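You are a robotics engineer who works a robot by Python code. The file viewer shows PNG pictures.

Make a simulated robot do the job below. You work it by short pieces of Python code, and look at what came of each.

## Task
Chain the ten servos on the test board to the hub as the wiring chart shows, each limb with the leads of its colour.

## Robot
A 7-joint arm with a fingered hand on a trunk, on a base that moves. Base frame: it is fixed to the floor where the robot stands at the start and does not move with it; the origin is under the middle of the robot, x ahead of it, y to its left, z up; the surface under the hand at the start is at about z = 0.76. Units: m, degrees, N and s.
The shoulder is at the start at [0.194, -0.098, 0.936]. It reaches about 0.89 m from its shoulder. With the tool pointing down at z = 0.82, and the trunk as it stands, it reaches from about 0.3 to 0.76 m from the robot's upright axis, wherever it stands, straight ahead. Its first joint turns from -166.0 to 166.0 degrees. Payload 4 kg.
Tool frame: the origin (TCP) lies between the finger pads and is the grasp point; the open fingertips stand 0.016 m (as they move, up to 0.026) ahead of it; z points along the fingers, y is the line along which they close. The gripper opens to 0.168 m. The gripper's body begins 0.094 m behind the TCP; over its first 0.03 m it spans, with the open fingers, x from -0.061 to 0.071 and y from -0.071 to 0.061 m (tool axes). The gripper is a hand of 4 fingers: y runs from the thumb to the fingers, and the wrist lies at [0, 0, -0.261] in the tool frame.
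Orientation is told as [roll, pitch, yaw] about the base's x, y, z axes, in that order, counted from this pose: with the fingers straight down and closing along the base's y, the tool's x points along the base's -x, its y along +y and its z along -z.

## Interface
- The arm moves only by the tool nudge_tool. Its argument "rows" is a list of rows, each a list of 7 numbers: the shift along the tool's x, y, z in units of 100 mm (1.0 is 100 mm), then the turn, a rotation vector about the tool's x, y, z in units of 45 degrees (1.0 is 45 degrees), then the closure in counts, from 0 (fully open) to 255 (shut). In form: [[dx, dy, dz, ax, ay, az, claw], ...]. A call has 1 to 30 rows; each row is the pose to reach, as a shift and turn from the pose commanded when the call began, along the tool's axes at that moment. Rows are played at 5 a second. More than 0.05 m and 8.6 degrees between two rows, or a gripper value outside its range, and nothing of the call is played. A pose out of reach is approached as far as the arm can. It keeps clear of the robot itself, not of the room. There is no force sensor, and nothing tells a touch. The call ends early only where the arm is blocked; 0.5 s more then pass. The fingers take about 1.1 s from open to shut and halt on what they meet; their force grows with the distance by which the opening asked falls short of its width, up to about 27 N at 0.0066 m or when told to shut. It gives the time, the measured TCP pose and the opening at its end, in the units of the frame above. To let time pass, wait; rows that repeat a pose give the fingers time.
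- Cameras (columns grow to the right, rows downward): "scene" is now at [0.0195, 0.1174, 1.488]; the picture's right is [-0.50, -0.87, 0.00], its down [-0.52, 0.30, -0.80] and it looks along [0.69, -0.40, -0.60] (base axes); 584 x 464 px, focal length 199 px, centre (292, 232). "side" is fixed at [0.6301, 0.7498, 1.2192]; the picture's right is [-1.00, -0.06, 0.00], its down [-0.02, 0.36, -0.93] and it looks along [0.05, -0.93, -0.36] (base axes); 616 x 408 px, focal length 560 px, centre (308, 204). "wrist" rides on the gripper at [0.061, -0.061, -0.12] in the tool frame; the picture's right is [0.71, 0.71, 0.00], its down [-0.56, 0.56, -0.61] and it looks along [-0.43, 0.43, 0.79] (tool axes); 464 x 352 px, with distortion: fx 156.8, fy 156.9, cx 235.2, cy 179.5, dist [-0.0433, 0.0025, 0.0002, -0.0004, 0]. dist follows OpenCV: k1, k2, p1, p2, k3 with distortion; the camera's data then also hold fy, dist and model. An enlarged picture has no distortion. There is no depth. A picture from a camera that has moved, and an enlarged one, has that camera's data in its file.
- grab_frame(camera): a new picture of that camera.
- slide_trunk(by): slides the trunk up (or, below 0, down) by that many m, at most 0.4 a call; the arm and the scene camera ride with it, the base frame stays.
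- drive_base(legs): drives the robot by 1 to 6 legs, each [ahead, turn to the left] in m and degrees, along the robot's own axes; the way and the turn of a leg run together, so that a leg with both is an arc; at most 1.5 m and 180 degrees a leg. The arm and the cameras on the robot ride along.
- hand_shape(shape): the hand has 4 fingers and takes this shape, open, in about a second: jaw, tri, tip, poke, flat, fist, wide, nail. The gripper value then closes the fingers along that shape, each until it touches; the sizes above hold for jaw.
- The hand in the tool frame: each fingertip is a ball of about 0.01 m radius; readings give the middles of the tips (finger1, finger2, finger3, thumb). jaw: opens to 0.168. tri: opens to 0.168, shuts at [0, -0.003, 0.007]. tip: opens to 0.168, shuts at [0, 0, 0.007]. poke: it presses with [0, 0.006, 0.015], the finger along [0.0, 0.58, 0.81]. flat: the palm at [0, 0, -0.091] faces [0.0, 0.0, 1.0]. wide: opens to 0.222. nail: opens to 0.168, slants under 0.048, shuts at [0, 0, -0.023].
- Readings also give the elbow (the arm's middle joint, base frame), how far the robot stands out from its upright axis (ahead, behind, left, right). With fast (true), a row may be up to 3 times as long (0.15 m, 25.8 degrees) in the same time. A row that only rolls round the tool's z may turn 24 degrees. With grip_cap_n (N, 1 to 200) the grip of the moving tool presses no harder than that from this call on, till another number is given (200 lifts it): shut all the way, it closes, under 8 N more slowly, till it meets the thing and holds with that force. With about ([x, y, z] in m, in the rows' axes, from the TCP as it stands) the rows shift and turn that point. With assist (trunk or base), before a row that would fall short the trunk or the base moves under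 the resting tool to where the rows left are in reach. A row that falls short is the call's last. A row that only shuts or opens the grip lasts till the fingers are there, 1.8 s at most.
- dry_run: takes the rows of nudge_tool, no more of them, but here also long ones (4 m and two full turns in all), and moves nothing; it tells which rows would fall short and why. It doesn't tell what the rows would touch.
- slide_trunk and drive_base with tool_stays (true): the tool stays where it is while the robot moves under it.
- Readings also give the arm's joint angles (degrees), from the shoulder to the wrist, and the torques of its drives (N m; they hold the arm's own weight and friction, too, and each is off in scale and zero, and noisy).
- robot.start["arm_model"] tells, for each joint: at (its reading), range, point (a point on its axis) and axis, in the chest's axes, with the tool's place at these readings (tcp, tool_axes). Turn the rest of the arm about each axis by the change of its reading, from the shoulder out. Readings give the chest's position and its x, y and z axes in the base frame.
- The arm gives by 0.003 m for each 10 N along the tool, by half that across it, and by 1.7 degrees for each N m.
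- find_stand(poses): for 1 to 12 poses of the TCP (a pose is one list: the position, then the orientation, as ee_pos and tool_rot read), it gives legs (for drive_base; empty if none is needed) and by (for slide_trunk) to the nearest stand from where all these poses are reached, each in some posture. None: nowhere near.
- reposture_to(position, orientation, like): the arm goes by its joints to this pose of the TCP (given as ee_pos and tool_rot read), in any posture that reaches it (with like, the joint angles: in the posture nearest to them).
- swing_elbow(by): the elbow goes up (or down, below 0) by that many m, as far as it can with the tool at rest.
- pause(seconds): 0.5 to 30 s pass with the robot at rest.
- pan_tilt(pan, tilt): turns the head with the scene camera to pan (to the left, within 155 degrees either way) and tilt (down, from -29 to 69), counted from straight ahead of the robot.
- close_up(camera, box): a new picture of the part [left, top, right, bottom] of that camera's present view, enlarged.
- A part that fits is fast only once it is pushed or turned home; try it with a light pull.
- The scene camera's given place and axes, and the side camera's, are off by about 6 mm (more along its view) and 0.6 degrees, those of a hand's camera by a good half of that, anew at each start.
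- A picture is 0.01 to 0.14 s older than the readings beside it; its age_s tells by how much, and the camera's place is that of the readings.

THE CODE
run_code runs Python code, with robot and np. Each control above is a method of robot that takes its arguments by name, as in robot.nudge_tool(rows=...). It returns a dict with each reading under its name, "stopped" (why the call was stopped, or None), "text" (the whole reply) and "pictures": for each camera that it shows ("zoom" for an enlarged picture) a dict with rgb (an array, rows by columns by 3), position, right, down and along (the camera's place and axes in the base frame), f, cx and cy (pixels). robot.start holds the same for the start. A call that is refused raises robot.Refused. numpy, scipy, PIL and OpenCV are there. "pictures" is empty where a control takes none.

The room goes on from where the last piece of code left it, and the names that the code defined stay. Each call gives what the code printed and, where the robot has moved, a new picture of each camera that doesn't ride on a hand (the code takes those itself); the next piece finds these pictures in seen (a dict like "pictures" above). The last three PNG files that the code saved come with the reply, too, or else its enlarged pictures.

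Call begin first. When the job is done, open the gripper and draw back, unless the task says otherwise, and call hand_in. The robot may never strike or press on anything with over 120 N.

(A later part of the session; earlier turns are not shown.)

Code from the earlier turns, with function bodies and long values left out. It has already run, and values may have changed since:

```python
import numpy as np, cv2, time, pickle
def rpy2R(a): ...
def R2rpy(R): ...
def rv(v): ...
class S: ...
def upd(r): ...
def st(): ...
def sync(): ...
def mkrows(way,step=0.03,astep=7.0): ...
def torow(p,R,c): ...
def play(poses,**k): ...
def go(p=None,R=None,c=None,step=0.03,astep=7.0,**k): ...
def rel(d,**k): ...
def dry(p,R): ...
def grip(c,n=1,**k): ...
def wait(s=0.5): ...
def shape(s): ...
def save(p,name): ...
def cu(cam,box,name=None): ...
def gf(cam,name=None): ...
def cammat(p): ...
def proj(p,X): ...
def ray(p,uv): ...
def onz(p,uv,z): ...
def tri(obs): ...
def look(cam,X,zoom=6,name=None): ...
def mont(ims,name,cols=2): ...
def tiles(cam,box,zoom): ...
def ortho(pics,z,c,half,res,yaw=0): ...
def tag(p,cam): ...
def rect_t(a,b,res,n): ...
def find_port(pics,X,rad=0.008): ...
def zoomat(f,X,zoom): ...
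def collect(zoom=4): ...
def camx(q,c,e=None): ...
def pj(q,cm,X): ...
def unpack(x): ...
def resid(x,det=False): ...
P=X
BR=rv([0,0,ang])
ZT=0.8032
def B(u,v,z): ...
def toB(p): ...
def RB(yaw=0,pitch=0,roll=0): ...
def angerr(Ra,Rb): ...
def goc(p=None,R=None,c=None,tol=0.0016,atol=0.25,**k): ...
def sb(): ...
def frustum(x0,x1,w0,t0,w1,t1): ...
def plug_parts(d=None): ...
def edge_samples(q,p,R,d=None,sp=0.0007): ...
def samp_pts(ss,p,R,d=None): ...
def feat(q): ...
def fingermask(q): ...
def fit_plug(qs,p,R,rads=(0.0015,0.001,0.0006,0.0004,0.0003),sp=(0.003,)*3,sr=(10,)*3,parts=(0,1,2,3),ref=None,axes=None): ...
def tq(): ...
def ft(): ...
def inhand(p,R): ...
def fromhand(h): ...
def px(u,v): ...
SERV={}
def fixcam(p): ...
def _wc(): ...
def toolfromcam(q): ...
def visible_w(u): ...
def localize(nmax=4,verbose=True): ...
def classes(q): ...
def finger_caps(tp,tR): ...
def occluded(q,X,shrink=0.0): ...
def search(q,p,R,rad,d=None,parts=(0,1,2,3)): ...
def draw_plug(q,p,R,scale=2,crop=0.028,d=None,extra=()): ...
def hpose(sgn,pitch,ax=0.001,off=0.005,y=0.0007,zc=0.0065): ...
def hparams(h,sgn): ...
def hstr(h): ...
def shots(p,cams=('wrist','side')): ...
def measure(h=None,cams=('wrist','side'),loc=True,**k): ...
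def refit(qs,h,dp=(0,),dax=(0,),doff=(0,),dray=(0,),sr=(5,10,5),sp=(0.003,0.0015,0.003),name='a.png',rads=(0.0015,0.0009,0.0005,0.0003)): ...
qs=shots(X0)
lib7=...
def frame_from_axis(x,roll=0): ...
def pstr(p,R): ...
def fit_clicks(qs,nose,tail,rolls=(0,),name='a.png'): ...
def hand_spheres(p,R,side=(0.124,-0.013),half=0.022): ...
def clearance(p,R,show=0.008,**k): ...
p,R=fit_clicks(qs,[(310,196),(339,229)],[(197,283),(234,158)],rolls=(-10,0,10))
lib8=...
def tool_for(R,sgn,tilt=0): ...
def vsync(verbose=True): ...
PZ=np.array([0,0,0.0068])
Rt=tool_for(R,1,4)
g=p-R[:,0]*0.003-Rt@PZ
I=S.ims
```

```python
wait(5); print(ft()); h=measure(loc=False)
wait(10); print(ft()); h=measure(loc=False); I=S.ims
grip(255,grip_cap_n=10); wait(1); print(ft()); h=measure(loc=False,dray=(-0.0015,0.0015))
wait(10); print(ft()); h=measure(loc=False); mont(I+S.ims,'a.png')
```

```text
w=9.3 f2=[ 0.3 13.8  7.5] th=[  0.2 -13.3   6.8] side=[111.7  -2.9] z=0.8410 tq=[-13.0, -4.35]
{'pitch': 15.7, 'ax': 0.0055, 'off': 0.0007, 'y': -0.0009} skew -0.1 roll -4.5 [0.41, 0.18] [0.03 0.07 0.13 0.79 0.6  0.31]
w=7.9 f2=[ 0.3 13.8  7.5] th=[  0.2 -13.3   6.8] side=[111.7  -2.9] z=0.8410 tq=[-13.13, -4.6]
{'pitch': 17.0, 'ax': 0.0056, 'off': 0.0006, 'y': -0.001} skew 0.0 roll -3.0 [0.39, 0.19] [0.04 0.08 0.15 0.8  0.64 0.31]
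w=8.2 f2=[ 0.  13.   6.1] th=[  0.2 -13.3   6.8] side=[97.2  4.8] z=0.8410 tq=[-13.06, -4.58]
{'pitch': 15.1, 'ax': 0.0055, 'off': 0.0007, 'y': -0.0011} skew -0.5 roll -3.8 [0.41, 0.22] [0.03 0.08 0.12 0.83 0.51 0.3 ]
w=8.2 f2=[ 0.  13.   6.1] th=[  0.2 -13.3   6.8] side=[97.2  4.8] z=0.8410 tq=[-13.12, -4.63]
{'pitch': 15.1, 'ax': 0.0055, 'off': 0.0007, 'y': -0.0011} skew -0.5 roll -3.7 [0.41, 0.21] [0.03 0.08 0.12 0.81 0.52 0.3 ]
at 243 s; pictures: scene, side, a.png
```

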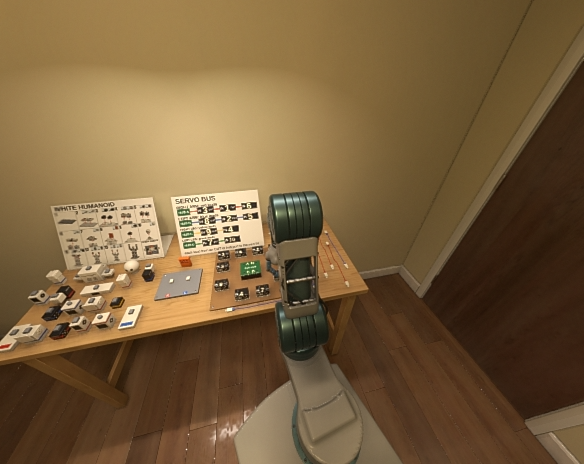

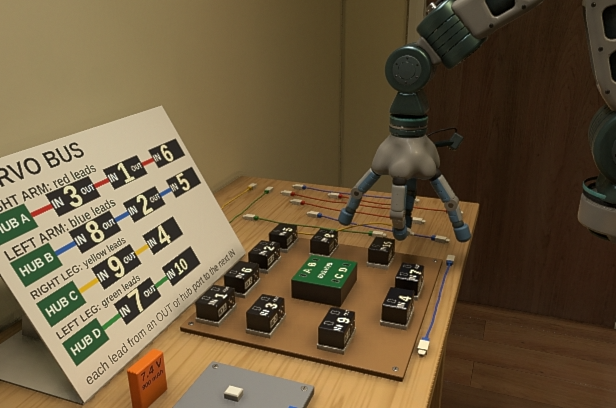

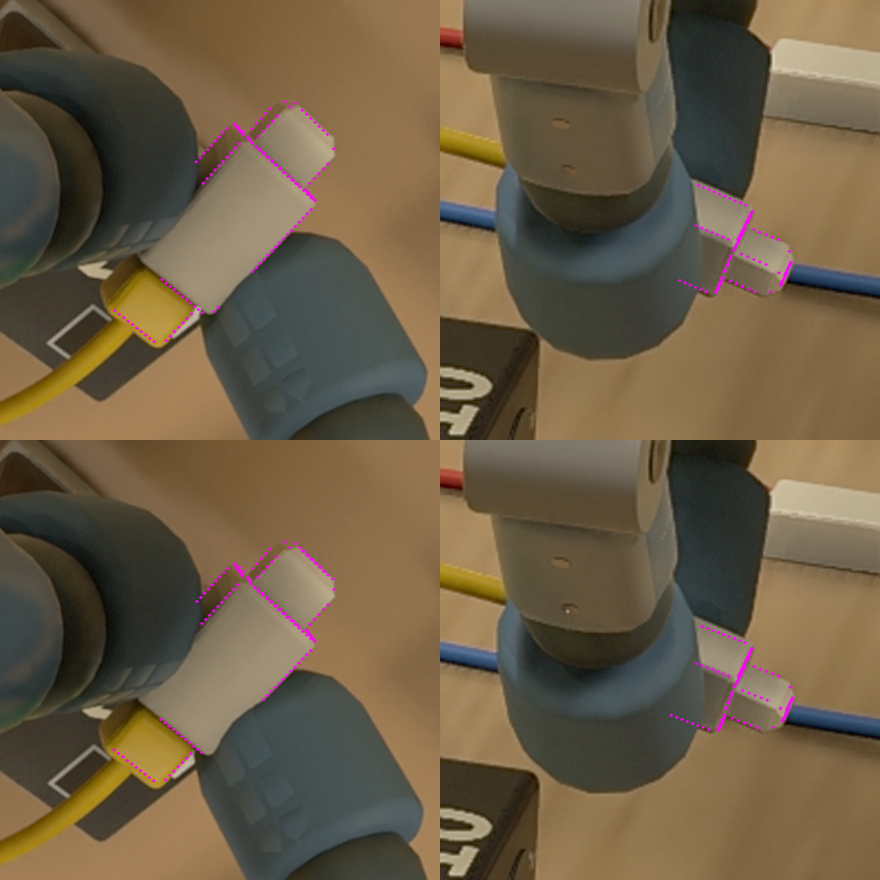

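```python
grip(255,grip_cap_n=3); wait(1.5); print(ft())
goc(B(-0.012,-0.135,0.835),RB(0),step=0.008); vsync(); h=measure(loc=False,dray=(-0.0015,0.0015)); print(ft())
```

```text
w=7.9 f2=[-0.1 13.8  7.2] th=[  0.2 -13.3   6.8] side=[112.4  -3. ] z=0.8410 tq=[-13.22, -4.49]
loc ['i10', 'o8', 'i8', 'D'] d [-0.77 -0.73 -0.53] sig [0.17 0.13 0.15] res 0.3 tcp-cmd [ 0.33  0.54 -1.2 ]
{'pitch': 17.3, 'ax': 0.0043, 'off': 0.0, 'y': -0.0005} skew 1.2 roll -1.4 [0.39, 0.19] [0.04 0.07 0.13 0.9  0.62 0.33]
w=7.9 f2=[-0.1 13.8  7.2] th=[  0.2 -13.3   6.8] side=[112.4  -3. ] z=0.8338 tq=[-18.1, -4.81]
at 250 s; pictures: scene, side, a.png
```

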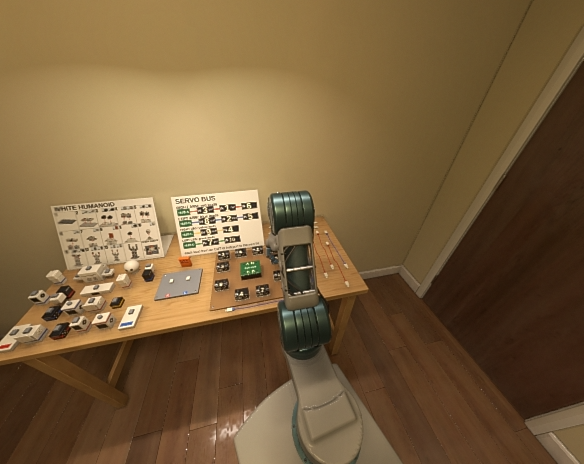

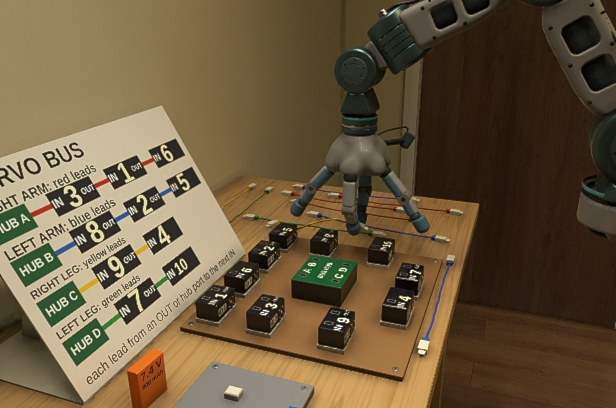

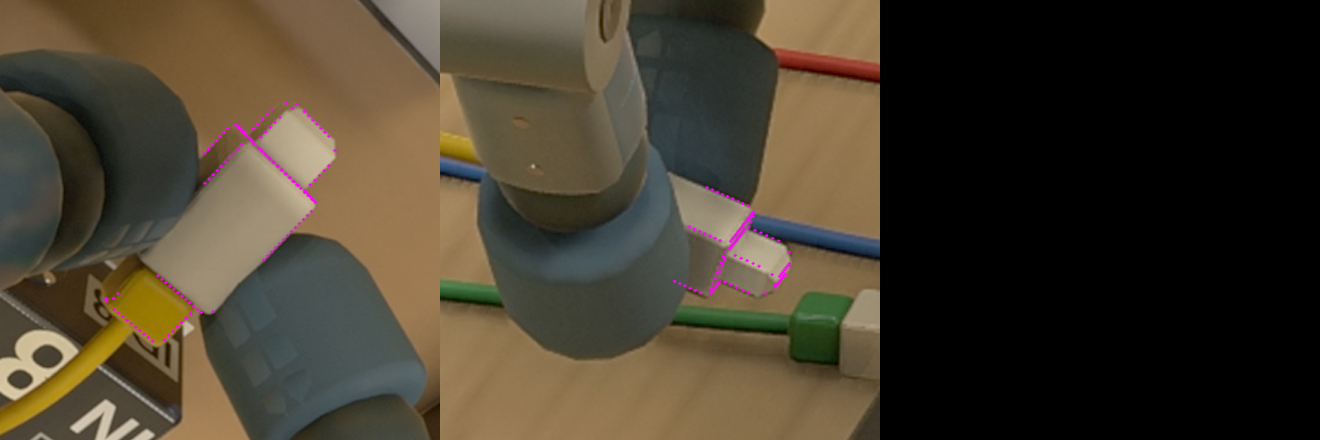

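```python
lib9=r'''
def arc_pos(E,n,R,hp,th,depth=0.004,inter=0.0006):
    """TCP position with the nose against the wall under top-edge point E; n: into the wall; th: plug's angle under the horizontal"""
    t=np.radians(th); pts=[(hp['ax']+0.017,-hp['off']+0.0008),(hp['ax']+0.0155,-hp['off']+0.002)]
    reach=max(a*np.cos(t)+u*np.sin(t) for a,u in pts); drop=pts[0][0]*np.sin(t)-pts[0][1]*np.cos(t)
    return E+n*(inter-reach)+np.array([0,0,drop-depth])-R@np.array([0,0,0.0065])
'''
open('lib9.py','w').write(lib9); exec(lib9)
hp=hparams(h,1); E=B(-0.0426,-0.135,ZT); n=BR@[-1,0,0]; Rt=RB(0)
p0=arc_pos(E,n,Rt,hp,hp['pitch']); print(toB(p0),clearance(p0,Rt,side=(0.112,-0.003),half=0.014))
go(p0-n*0.004+[0,0,0.012],step=0.005); go(p0-n*0.004,step=0.004); wait(0.5); print(ft())
go(p0,step=0.001); wait(0.5); print(ft()); I=[look('side',S.p-[0,0,0.01],6)]
for ths in ([21,25,29,33],[37,41,45,50]):
    play([(arc_pos(E,n,Rt,hp,t),Rt,255) for t in ths]); wait(0.5); print(ft()); I.append(look('side',S.p-[0,0,0.01],6))
mont(I,'b.png',3)
h=measure(hpose(1,50,hp['ax'],hp['off'],hp['y']),dp=(-25,-12,0),dray=(-0.0015,0.0015))
```

```text
[-0.0226 -0.135   0.8113] {}
w=7.7 f2=[-0.2 14.8  6.7] th=[  0.2 -13.3   6.8] side=[111.2  -2.8] z=0.8116 tq=[-18.13, -4.58]
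w=7.6 f2=[-0.2 14.8  6.7] th=[  0.2 -13.3   6.8] side=[111.2  -2.8] z=0.8112 tq=[-16.88, -4.06]
w=7.7 f2=[ 0.  14.   7.7] th=[  0.2 -13.3   6.8] side=[111.2  -2.8] z=0.8168 tq=[-17.32, -4.42]
w=7.8 f2=[ 0.  14.   7.7] th=[  0.2 -13.3   6.8] side=[111.2  -2.8] z=0.8219 tq=[-16.89, -4.38]
loc ['i10', 'i8', 'D'] d [ 0.13  0.16 -0.2 ] sig [0.13 0.13 0.17] res 0.3 tcp-cmd [-0.32  0.92  0.38]
{'pitch': 52.4, 'ax': 0.0031, 'off': 0.0005, 'y': -0.0004} skew 2.0 roll -0.9 [0.39, 0.14] [0.07 0.07 0.13 0.86 0.4  0.28]
at 258 s; pictures: scene, side, b.png, a.png
```

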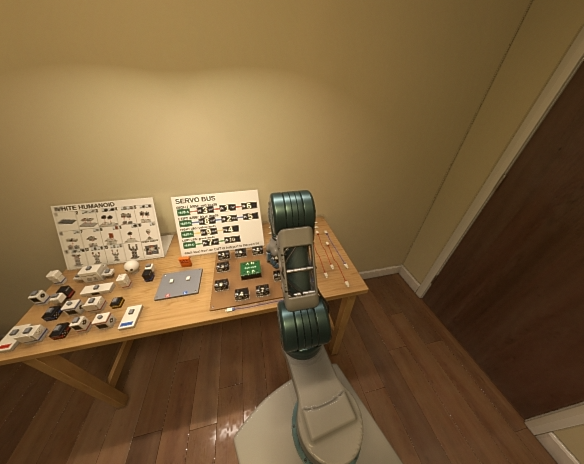

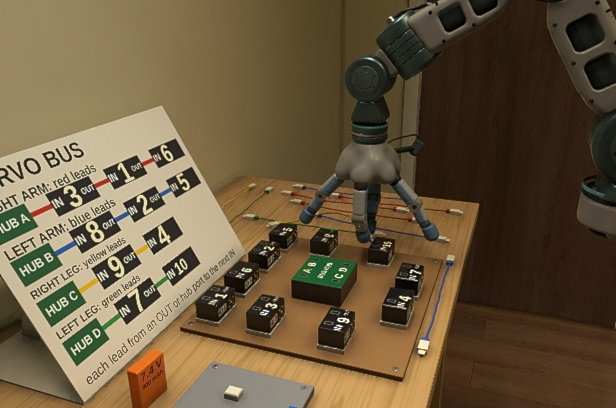

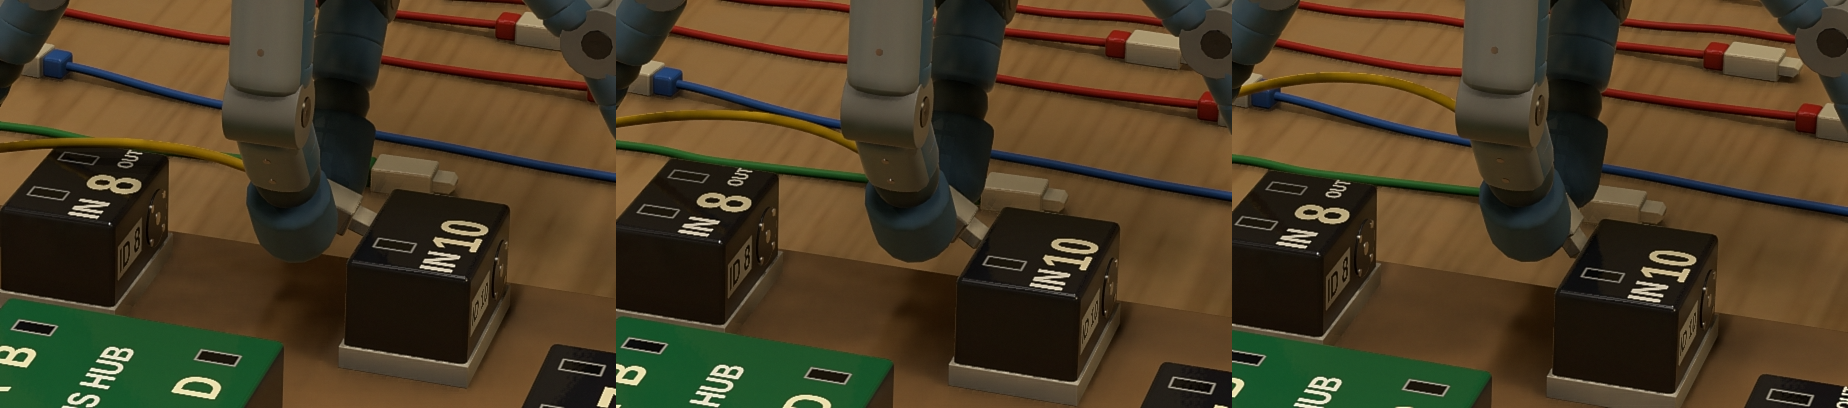

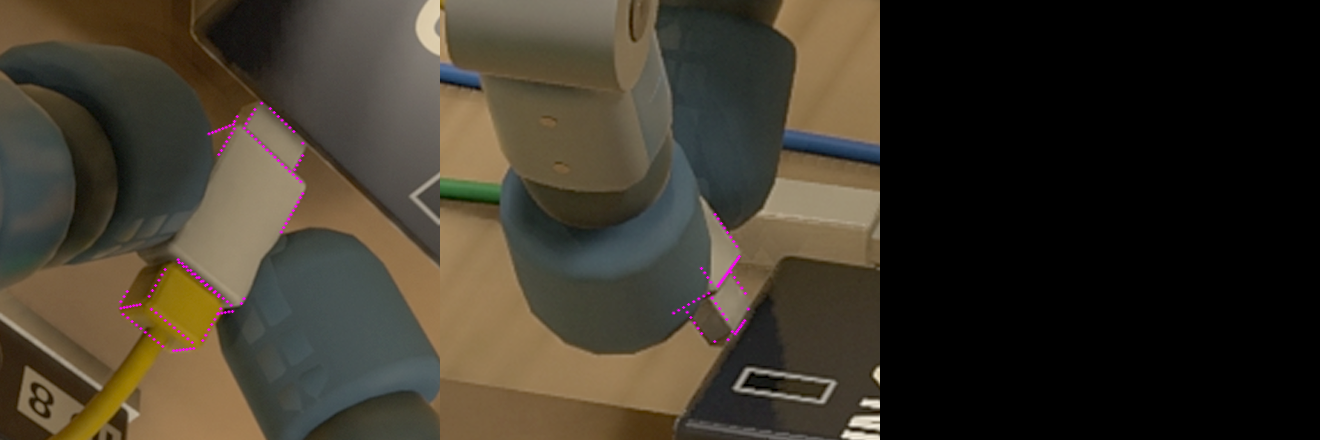

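```python
hp=hparams(h,1)
play([(arc_pos(E,n,Rt,hp,t,inter=0.0003),Rt,255) for t in (55,60,65,70,75,80,85,90)]); wait(0.5); print(ft())
h=measure(hpose(1,90,hp['ax'],hp['off'],hp['y']),dp=(-8,0),dray=(-0.0015,0.0015)); I=S.ims
go(S.cp-n*0.002+[0,0,0.015],step=0.003); wait(1); print(ft())
h=measure(dp=(-20,-10,0),dray=(-0.0015,0.0015)); mont(I+S.ims,'a.png')
cu('side',[240,130,480,290],'b.png');
```

```text
w=7.6 f2=[-0.2 13.1  6.1] th=[ -0.2 -12.1   6.9] side=[111.2  -2.8] z=0.8254 tq=[-16.0, -4.5]
loc ['i10', 'i8', 'D', 'B', 'C'] d [-1.06 -0.84 -1.66] sig [0.12 0.12 0.18] res 1.2 tcp-cmd [ 0.62  0.33 -0.07]
{'pitch': 82.8, 'ax': 0.005, 'off': 0.0027, 'y': 0.0005} skew -0.6 roll -1.2 [0.24, 0.0] [0.57 0.3  0.35 1.35 0.47 0.5 ]
w=7.7 f2=[-0.2 13.1  6.1] th=[ -0.2 -12.1   6.9] side=[111.2  -2.8] z=0.8422 tq=[-16.37, -4.56]
loc ['i10', 'i8', 'D', 'B', 'C'] d [-0.12 -0.62 -0.03] sig [0.16 0.12 0.23] res 1.4 tcp-cmd [0.16 0.85 1.03]
{'pitch': 72.9, 'ax': 0.0056, 'off': 0.0035, 'y': 0.0009} skew -2.4 roll 0.0 [0.25, 0.05] [0.13 0.1  0.11 1.23 0.31 0.42]
at 263 s; pictures: scene, side, a.png, b.png
```

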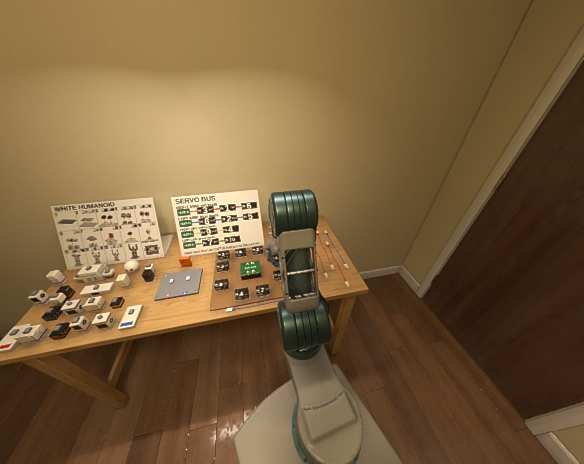

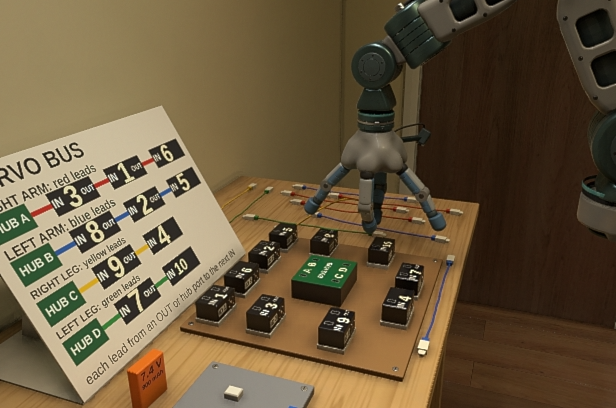

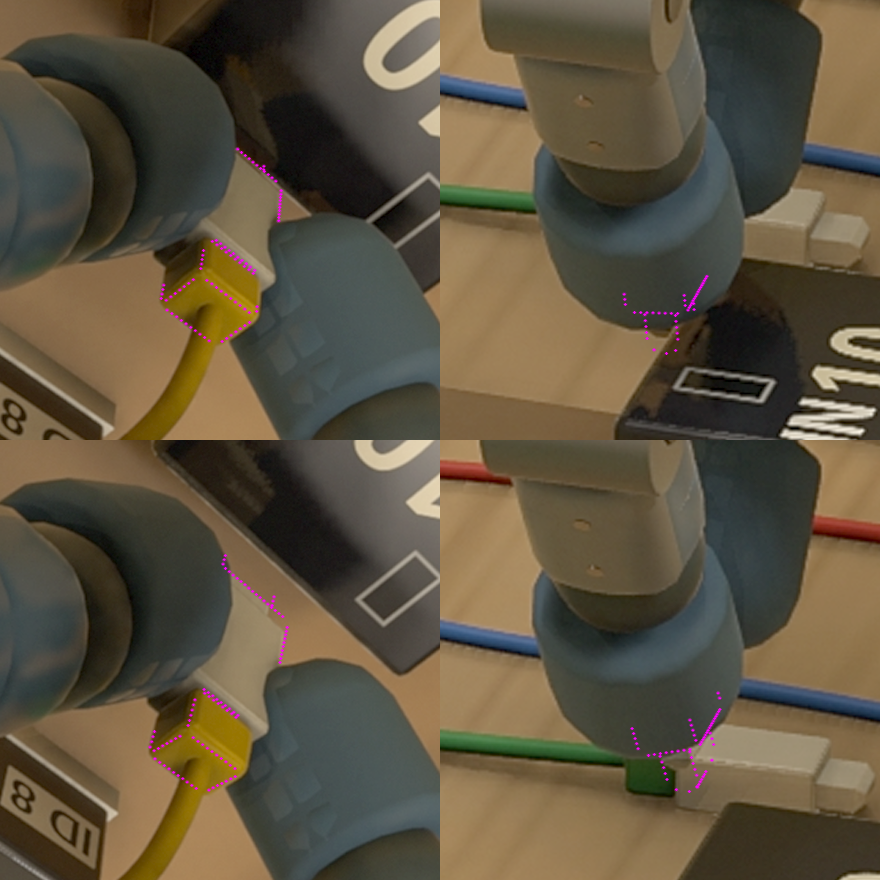

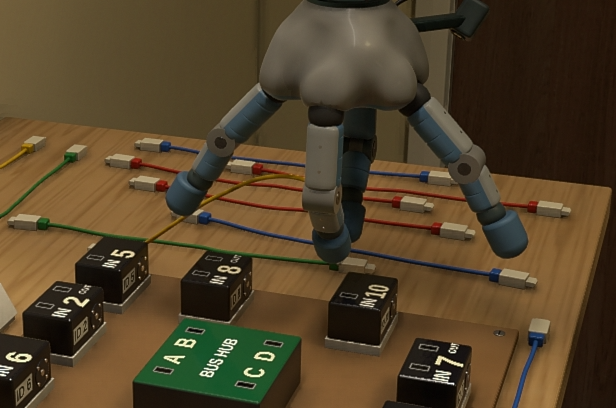

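```python
grip(255,grip_cap_n=10); wait(1); print(ft())
go(B(0.02,-0.16,0.93),step=0.012); go(B(0.05,-0.18,1.04),step=0.012); wait(1); print(ft()); sb()
cu('side',[200,20,500,290],'b.png')
goc(B(0.0,-0.1,1.04),RB(45),step=0.012); 
h=measure(hpose(1,73,0.003,0.002,0),loc=False,dp=(-30,-15,0),dray=(-0.003,-0.0015,0.0015))
```

```text
w=7.8 f2=[-0.6 11.8  6.3] th=[ -0.4 -12.    5.8] side=[96.5  4.2] z=0.8422 tq=[-16.22, -4.9]
w=8.4 f2=[-0.1 10.8  6.5] th=[ -0.3 -13.2   5.7] side=[96.5  4.2] z=1.0406 tq=[-21.48, -5.2]
t 270.7 B [ 0.05   -0.179   1.0406] cmdB [ 0.05 -0.18  1.04] rotB [0.1 0.1 0.3] w 0.0084 q [18.2, 2.9, 37.0, 40.3, 0.2, 102.7, -94.1]
{'pitch': 74.5, 'ax': 0.0023, 'off': 0.0022, 'y': -0.0007} skew -2.4 roll -1.8 [0.17, 0.19] [0.06 0.12 0.07 0.76 0.31 0.49]
at 275 s; pictures: scene, side, b.png, a.png
```

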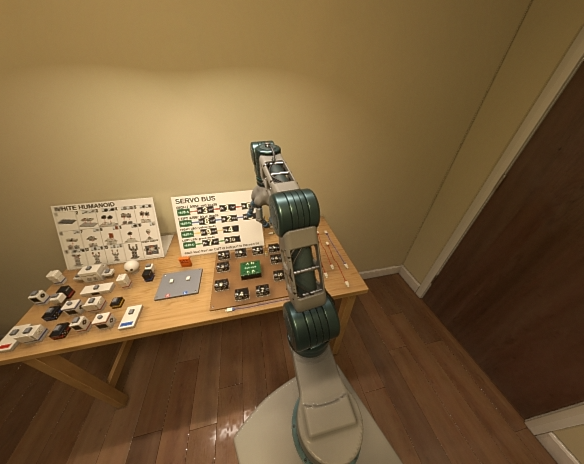

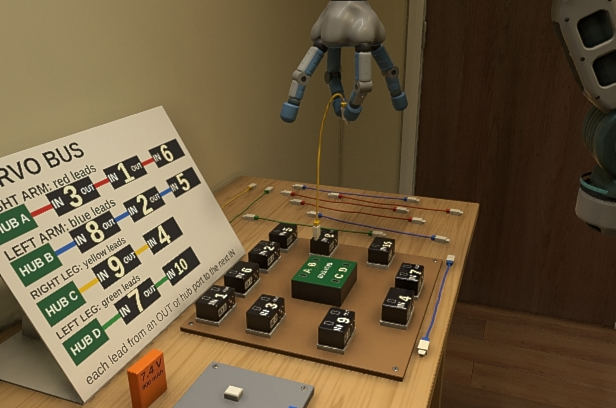

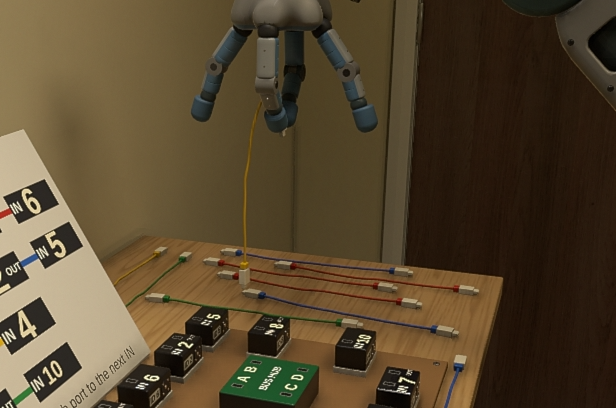

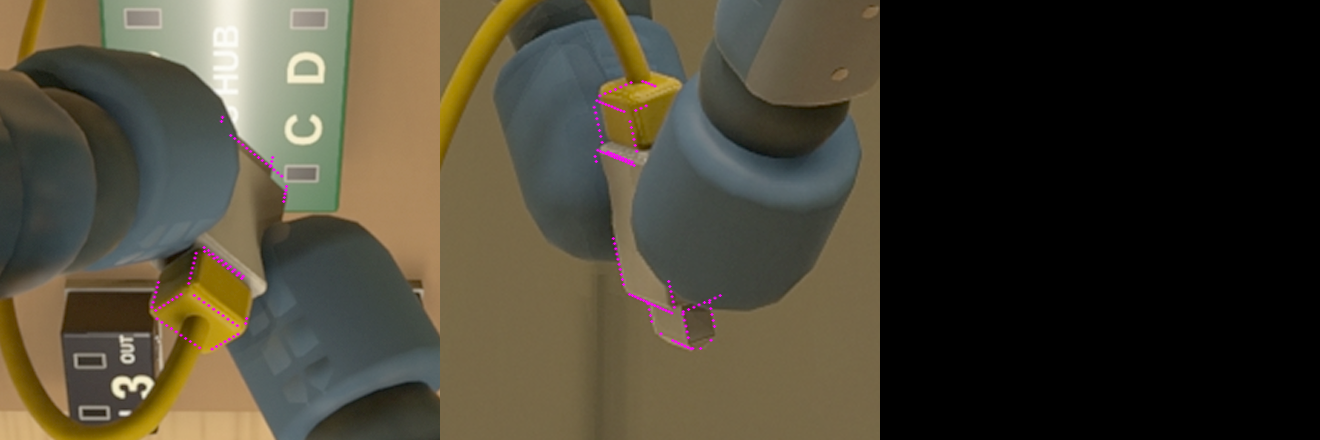

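```python
print(dry(B(-0.135,0.26,1.04),RB(80)))
go(B(-0.08,0.1,1.05),RB(70),step=0.012); go(B(-0.135,0.265,1.03),RB(90),step=0.01); wait(1.5); sb()
go(B(-0.135,0.265,0.975),step=0.008); wait(1)
cu('side',[250,150,616,408],'b.png'); cu('scene',[150,230,270,325],'c.png');
```

```text
every row is in reach
fingertips at the last pose, as now bent (base frame): [[0.554, 0.173, 1.035], [0.588, 0.265, 1.034], [0.643, 0.346, 1.035], [0.61, 0.254, 1.034]]
t 285.3 B [-0.1358  0.2657  1.0306] cmdB [-0.135  0.265  1.03 ] rotB [ 0.2 -0.  90.1] w 0.0081 q [-10.7, -21.3, 30.3, 53.6, 1.8, 96.3, -132.5]
at 288 s; pictures: scene, side, b.png, c.png
```

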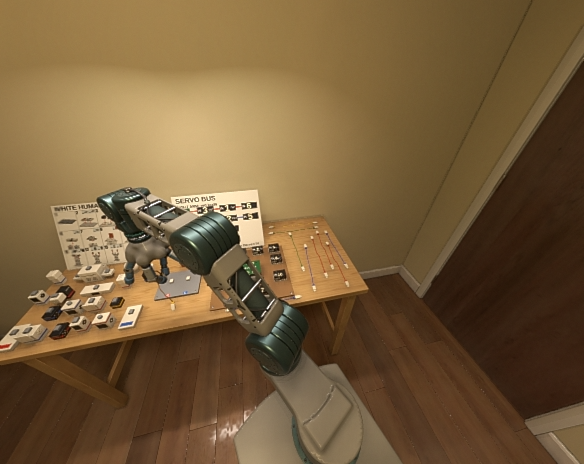

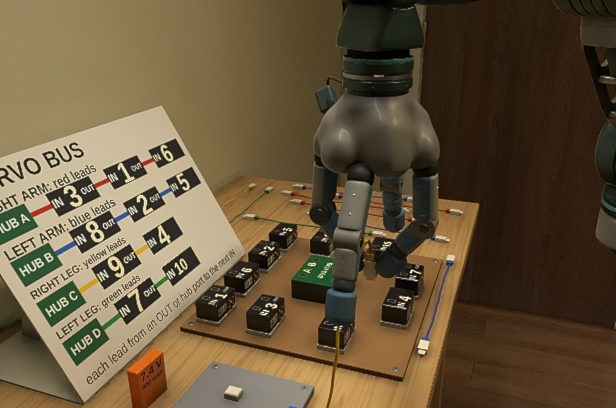

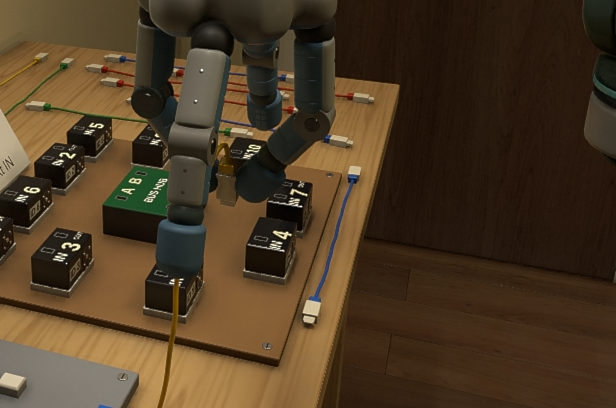

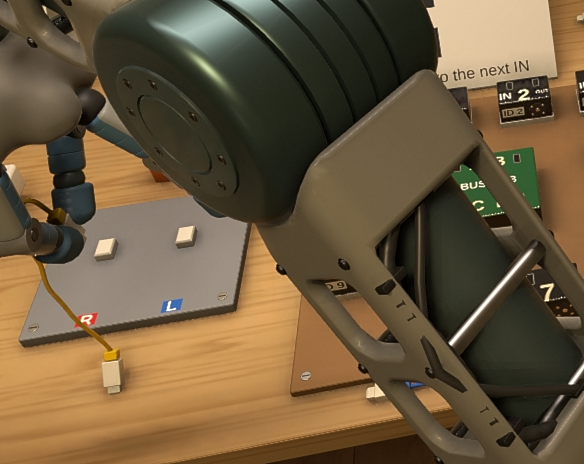

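```python
q=cu('scene',[150,230,270,325]); print(toB(onz(q,(113,372),0.765)),[toB(onz(q,x,0.769)) for x in[(20,340),(240,310),(252,195),(105,248),(186,235)]])
go(B(-0.09,0.2,0.915),step=0.008); go(B(-0.062,0.165,0.85),step=0.008); goc(); vsync()
h=measure(loc=False,dp=(-10,0),dray=(-0.0015,0.0015))
cu('scene',[150,230,270,325],'c.png');
```

```text
[-0.1088  0.3135  0.765 ] [array([-0.0635,  0.3947,  0.769 ]), array([-0.0712,  0.2194,  0.769 ]), array([0.0643, 0.2271, 0.769 ]), array([0.0251, 0.3497, 0.769 ]), array([0.0256, 0.2802, 0.769 ])]
goc off [2.2917 0.384  0.3   ] [ 0.1254  0.0654 -0.047 ]
loc ['o9', 'i9', 'i3', 'i7'] d [0.66 0.68 0.28] sig [0.13 0.14 0.06] res 0.9 tcp-cmd [1.3  1.39 0.29]
{'pitch': 79.7, 'ax': 0.0023, 'off': 0.002, 'y': -0.001} skew 1.2 roll -2.2 [0.17, 0.25] [0.06 0.08 0.09 0.93 0.34 0.36]
at 297 s; pictures: scene, side, a.png, c.png
```

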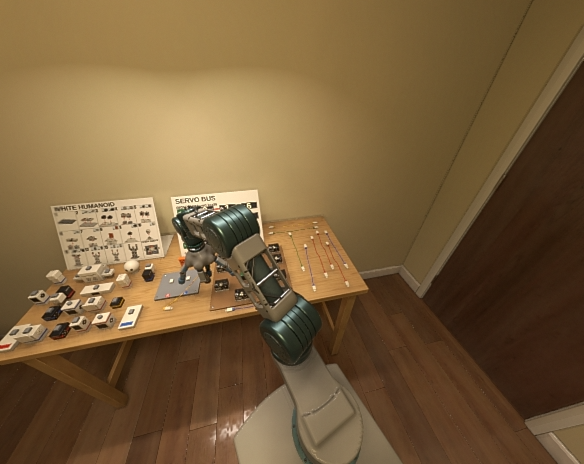

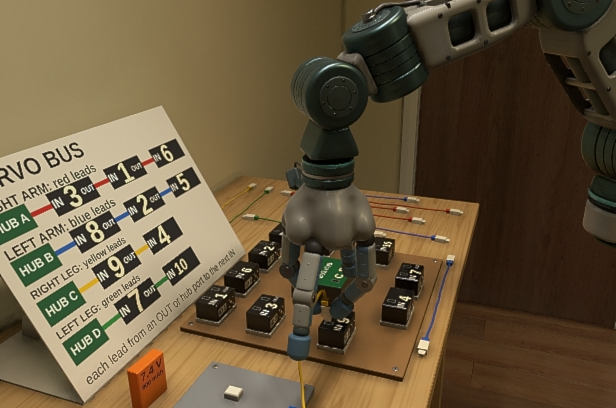

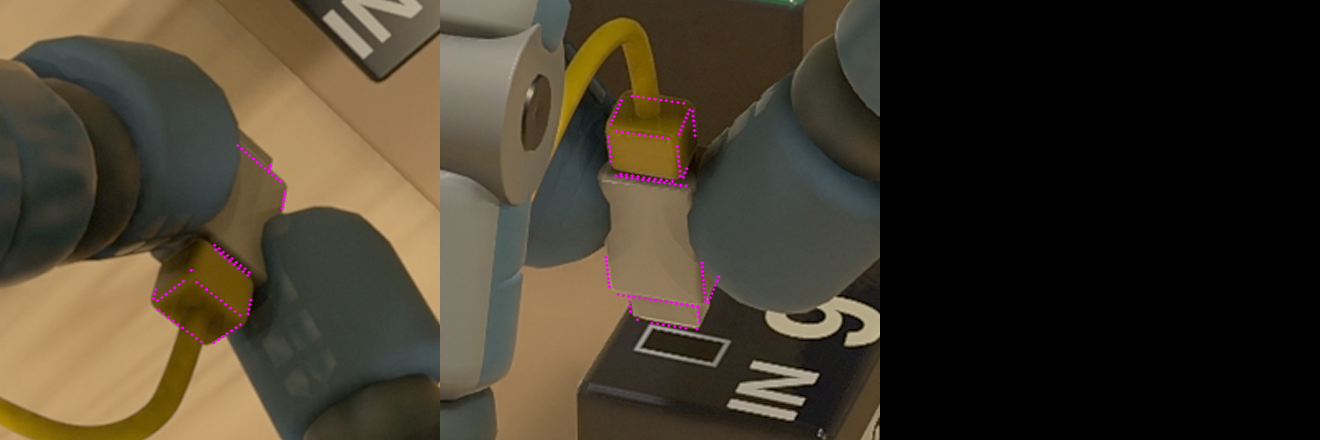

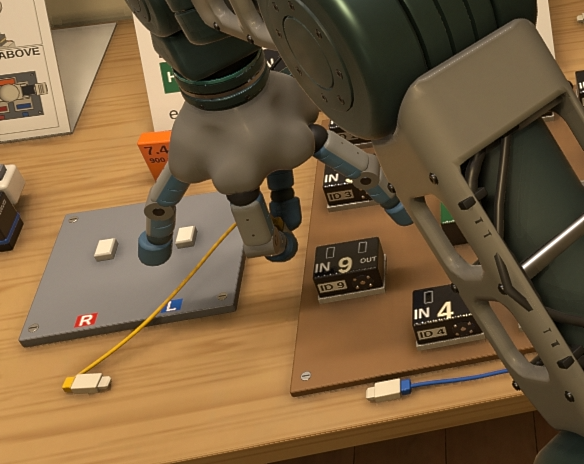

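```python
lib9=r'''
def arc_pos(E,n,R,hp,th,depth=0.004,inter=0.0006):
    """TCP position with the nose against the wall under top-edge point E; n: into the wall; th: plug's angle under the horizontal"""
    t=np.radians(th); pts=[(hp['ax']+0.017,-hp['off']+0.0008),(hp['ax']+0.0155,-hp['off']+0.002),(hp['ax']+0.017-depth+0.0005,-hp['off']+0.002)]
    reach=max(a*np.cos(t)+u*np.sin(t) for a,u in pts); drop=pts[0][0]*np.sin(t)-pts[0][1]*np.cos(t)
    return E+n*(inter-reach)+np.array([0,0,drop-depth])-R@np.array([0,hp['y'],0.0065])
'''
open('lib9.py','w').write(lib9); exec(lib9)
hp=hparams(h,1); E=B(-0.062,0.1524,ZT); n=BR@[0,-1,0]; Rt=RB(90)
p0=arc_pos(E,n,Rt,hp,70,inter=0); print(toB(p0),clearance(p0,Rt,side=(0.097,0.004),half=0.014))
go(p0+[0,0,0.01],Rt,step=0.005); go(p0,step=0.004); wait(0.5); vsync()
play([(arc_pos(E,n,Rt,hp,t,inter=0.0003),Rt,255) for t in (72,75,78,81,84,87,90,93)]); wait(0.5); print(ft())
h=measure(hpose(1,90,hp['ax'],hp['off'],hp['y']),dp=(-8,0),dray=(-0.0015,0.0015)); I=S.ims
go(S.cp-n*0.002,step=0.002); go(S.cp+[0,0,0.01],step=0.003); wait(0.5); print(ft())
h=measure(dp=(-10,0),dray=(-0.0015,0.0015)); mont(I+S.ims,'a.png')
```

```text
[-0.063   0.1585  0.8242] {'pinch+1/s9': np.float64(5.8), 'pinch-1/s9': np.float64(5.8)}
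loc ['o9', 'i9', 'i3'] d [ 0.25  0.06 -0.49] sig [0.16 0.14 0.07] res 1.3 tcp-cmd [ 0.18 -0.68 -0.01]
w=7.8 f2=[-0.6 11.7  5.7] th=[ -0.6 -12.2   6.1] side=[96.5  4.2] z=0.8257 tq=[-20.01, -4.72]
loc ['o9', 'o3', 'i9', 'i3'] d [-0.1   0.32 -1.63] sig [0.15 0.14 0.07] res 1.3 tcp-cmd [ 0.09  1.35 -0.24]
{'pitch': 91.6, 'ax': 0.0021, 'off': 0.0022, 'y': -0.001} skew 1.6 roll -4.3 [0.17, 0.22] [0.06 0.11 0.14 1.1  0.54 0.45]
w=7.7 f2=[-0.6 11.7  5.7] th=[ -0.6 -12.2   6.1] side=[96.5  4.2] z=0.8353 tq=[-20.28, -5.21]
loc ['o9', 'o3', 'i9', 'i3', 'i7'] d [ 0.25  0.9  -0.23] sig [0.13 0.14 0.05] res 1.2 tcp-cmd [-0.1   0.41  0.22]
{'pitch': 80.7, 'ax': 0.0024, 'off': 0.002, 'y': -0.0007} skew 2.3 roll -3.2 [0.14, 0.26] [0.06 0.08 0.11 0.98 0.42 0.31]
at 304 s; pictures: scene, side, a.png
```

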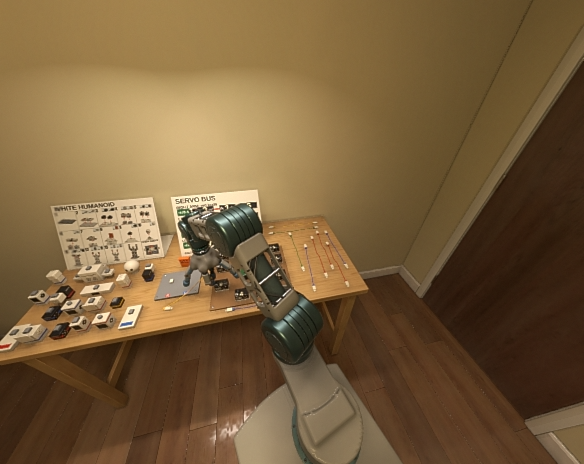

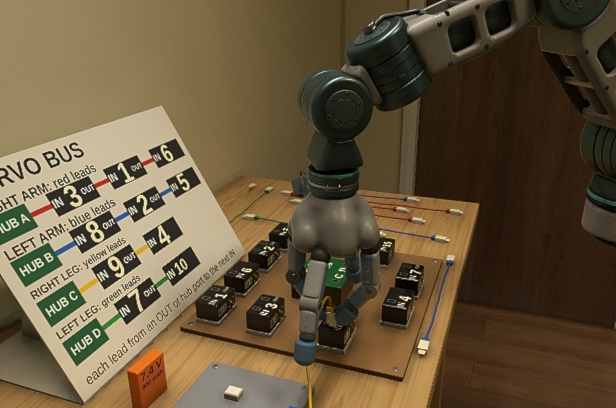

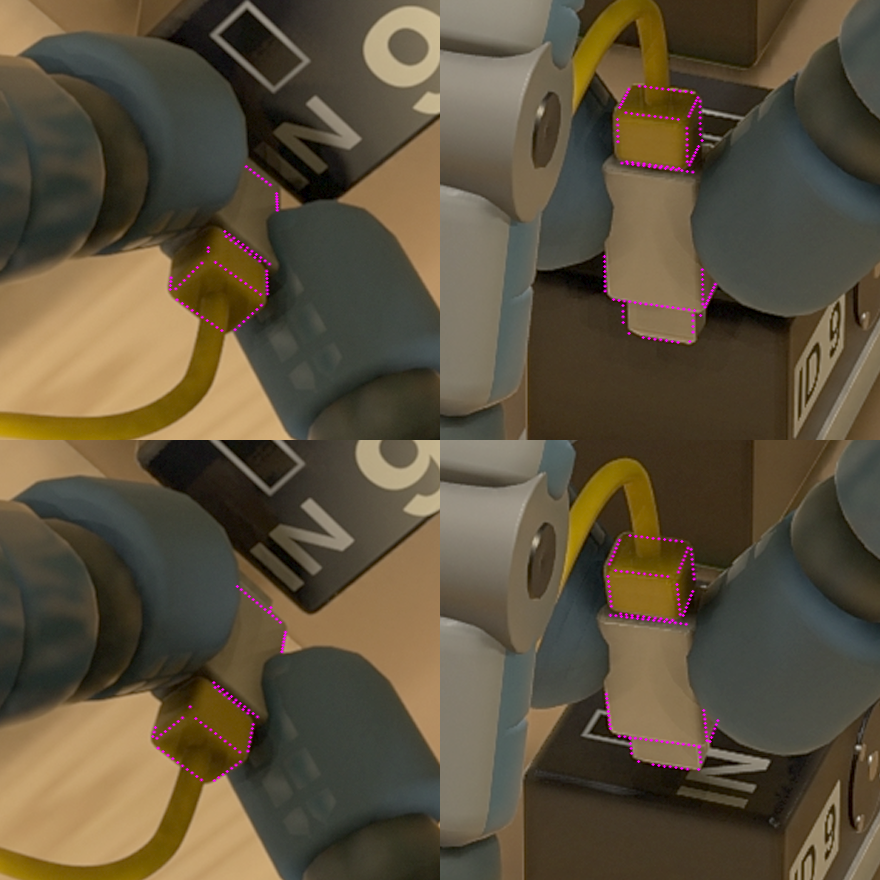

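```python
hp=hparams(h,1)
p0=arc_pos(E,n,Rt,hp,74,inter=0); go(p0,step=0.003)
play([(arc_pos(E,n,Rt,hp,t,inter=0.0003),Rt,255) for t in (80,85,90,94,98,101,104)]); wait(0.5); print(ft())
h=measure(hpose(1,102,hp['ax'],hp['off'],hp['y']),dp=(-8,0),dray=(-0.0015,0.0015)); I=S.ims
go(S.cp-n*0.006,step=0.002); go(S.cp+[0,0,0.01],step=0.003); wait(0.5); print(ft())
h=measure(dp=(-20,-10,0),dray=(-0.0015,0.0015)); mont(I+S.ims,'a.png')
```

```text
w=8.0 f2=[ 0.2 12.6  6.4] th=[  0.1 -12.2   6.2] side=[96.5  4.2] z=0.8264 tq=[-19.91, -4.53]
loc ['o9', 'o3', 'i9', 'i3'] d [ 0.53  0.48 -0.71] sig [0.16 0.15 0.07] res 1.8 tcp-cmd [0.45 0.43 0.67]
{'pitch': 101.2, 'ax': 0.0009, 'off': 0.002, 'y': -0.0007} skew -1.9 roll -4.6 [0.19, 0.18] [0.06 0.08 0.15 0.86 0.58 0.33]
w=7.2 f2=[ 0.2 12.6  6.4] th=[  0.1 -12.2   6.2] side=[96.5  4.2] z=0.8345 tq=[-19.94, -4.95]
loc ['o9', 'o3', 'i9', 'i3'] d [ 0.44  0.94 -1.02] sig [0.16 0.16 0.07] res 1.4 tcp-cmd [-0.12  0.75 -0.2 ]
{'pitch': 93.7, 'ax': 0.0023, 'off': 0.0025, 'y': -0.0003} skew -0.7 roll -3.1 [0.19, 0.28] [0.06 0.07 0.1  0.97 0.37 0.31]
at 310 s; pictures: scene, side, a.png
```

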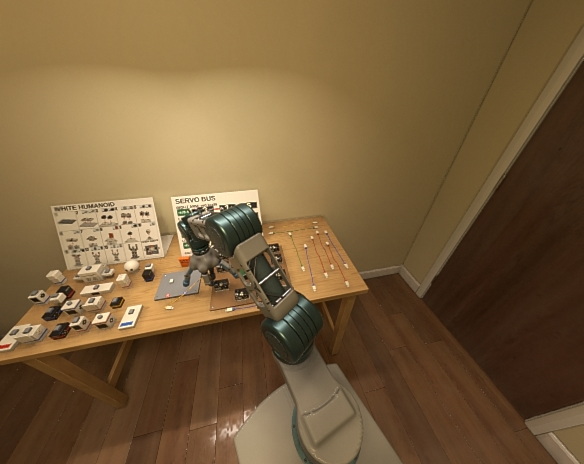

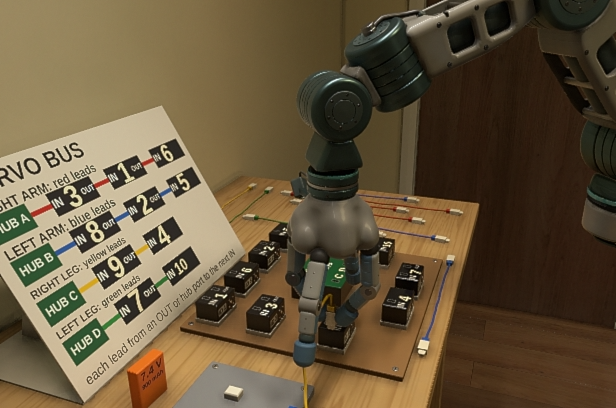

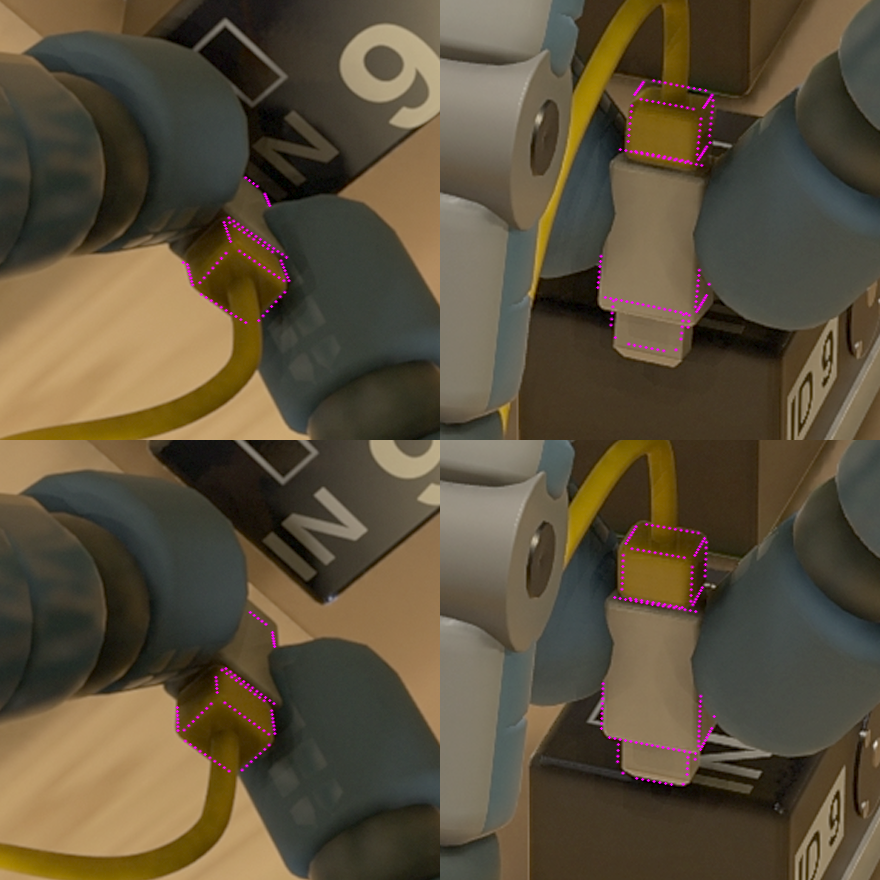

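```python
def cropq(q,p,h=0.022,size=600,img=None):
    c=proj(q,p); pxm=q['f']/((p-q['position'])@q['along']); hh=h*pxm; s=size/2/hh
    M=np.array([[s,0,-(c[0]-hh)*s],[0,s,-(c[1]-hh)*s]]); im=q['rgb'] if img is None else img
    im=cv2.warpAffine(im,M,(size,size),flags=cv2.INTER_CUBIC)
    return (255*(im/255.)**0.65).astype(np.uint8) if img is None else im
p,R=S.pl; qs=shots(p); qs[0]=look('wrist',p,6); I=[]
for q in qs:
    pl,fi=classes(q); im=np.dstack([pl*255,pl*255,fi*255]).astype(np.uint8)
    J=cv2.GaussianBlur(q['rgb'].astype(np.float32),(0,0),1.0)+2
    ch=np.dstack([np.clip((J[...,1]/J[...,0]-0.6)*500,0,255),np.clip((J[...,2]/J[...,0])*220,0,255),np.clip(J[...,1]*1.5,0,255)]).astype(np.uint8)
    I+=[cropq(q,p),cropq(q,p,img=im),cropq(q,p,img=ch)]
mont(I,'a.png',3)
```

```text
at 310 s; pictures: a.png
```

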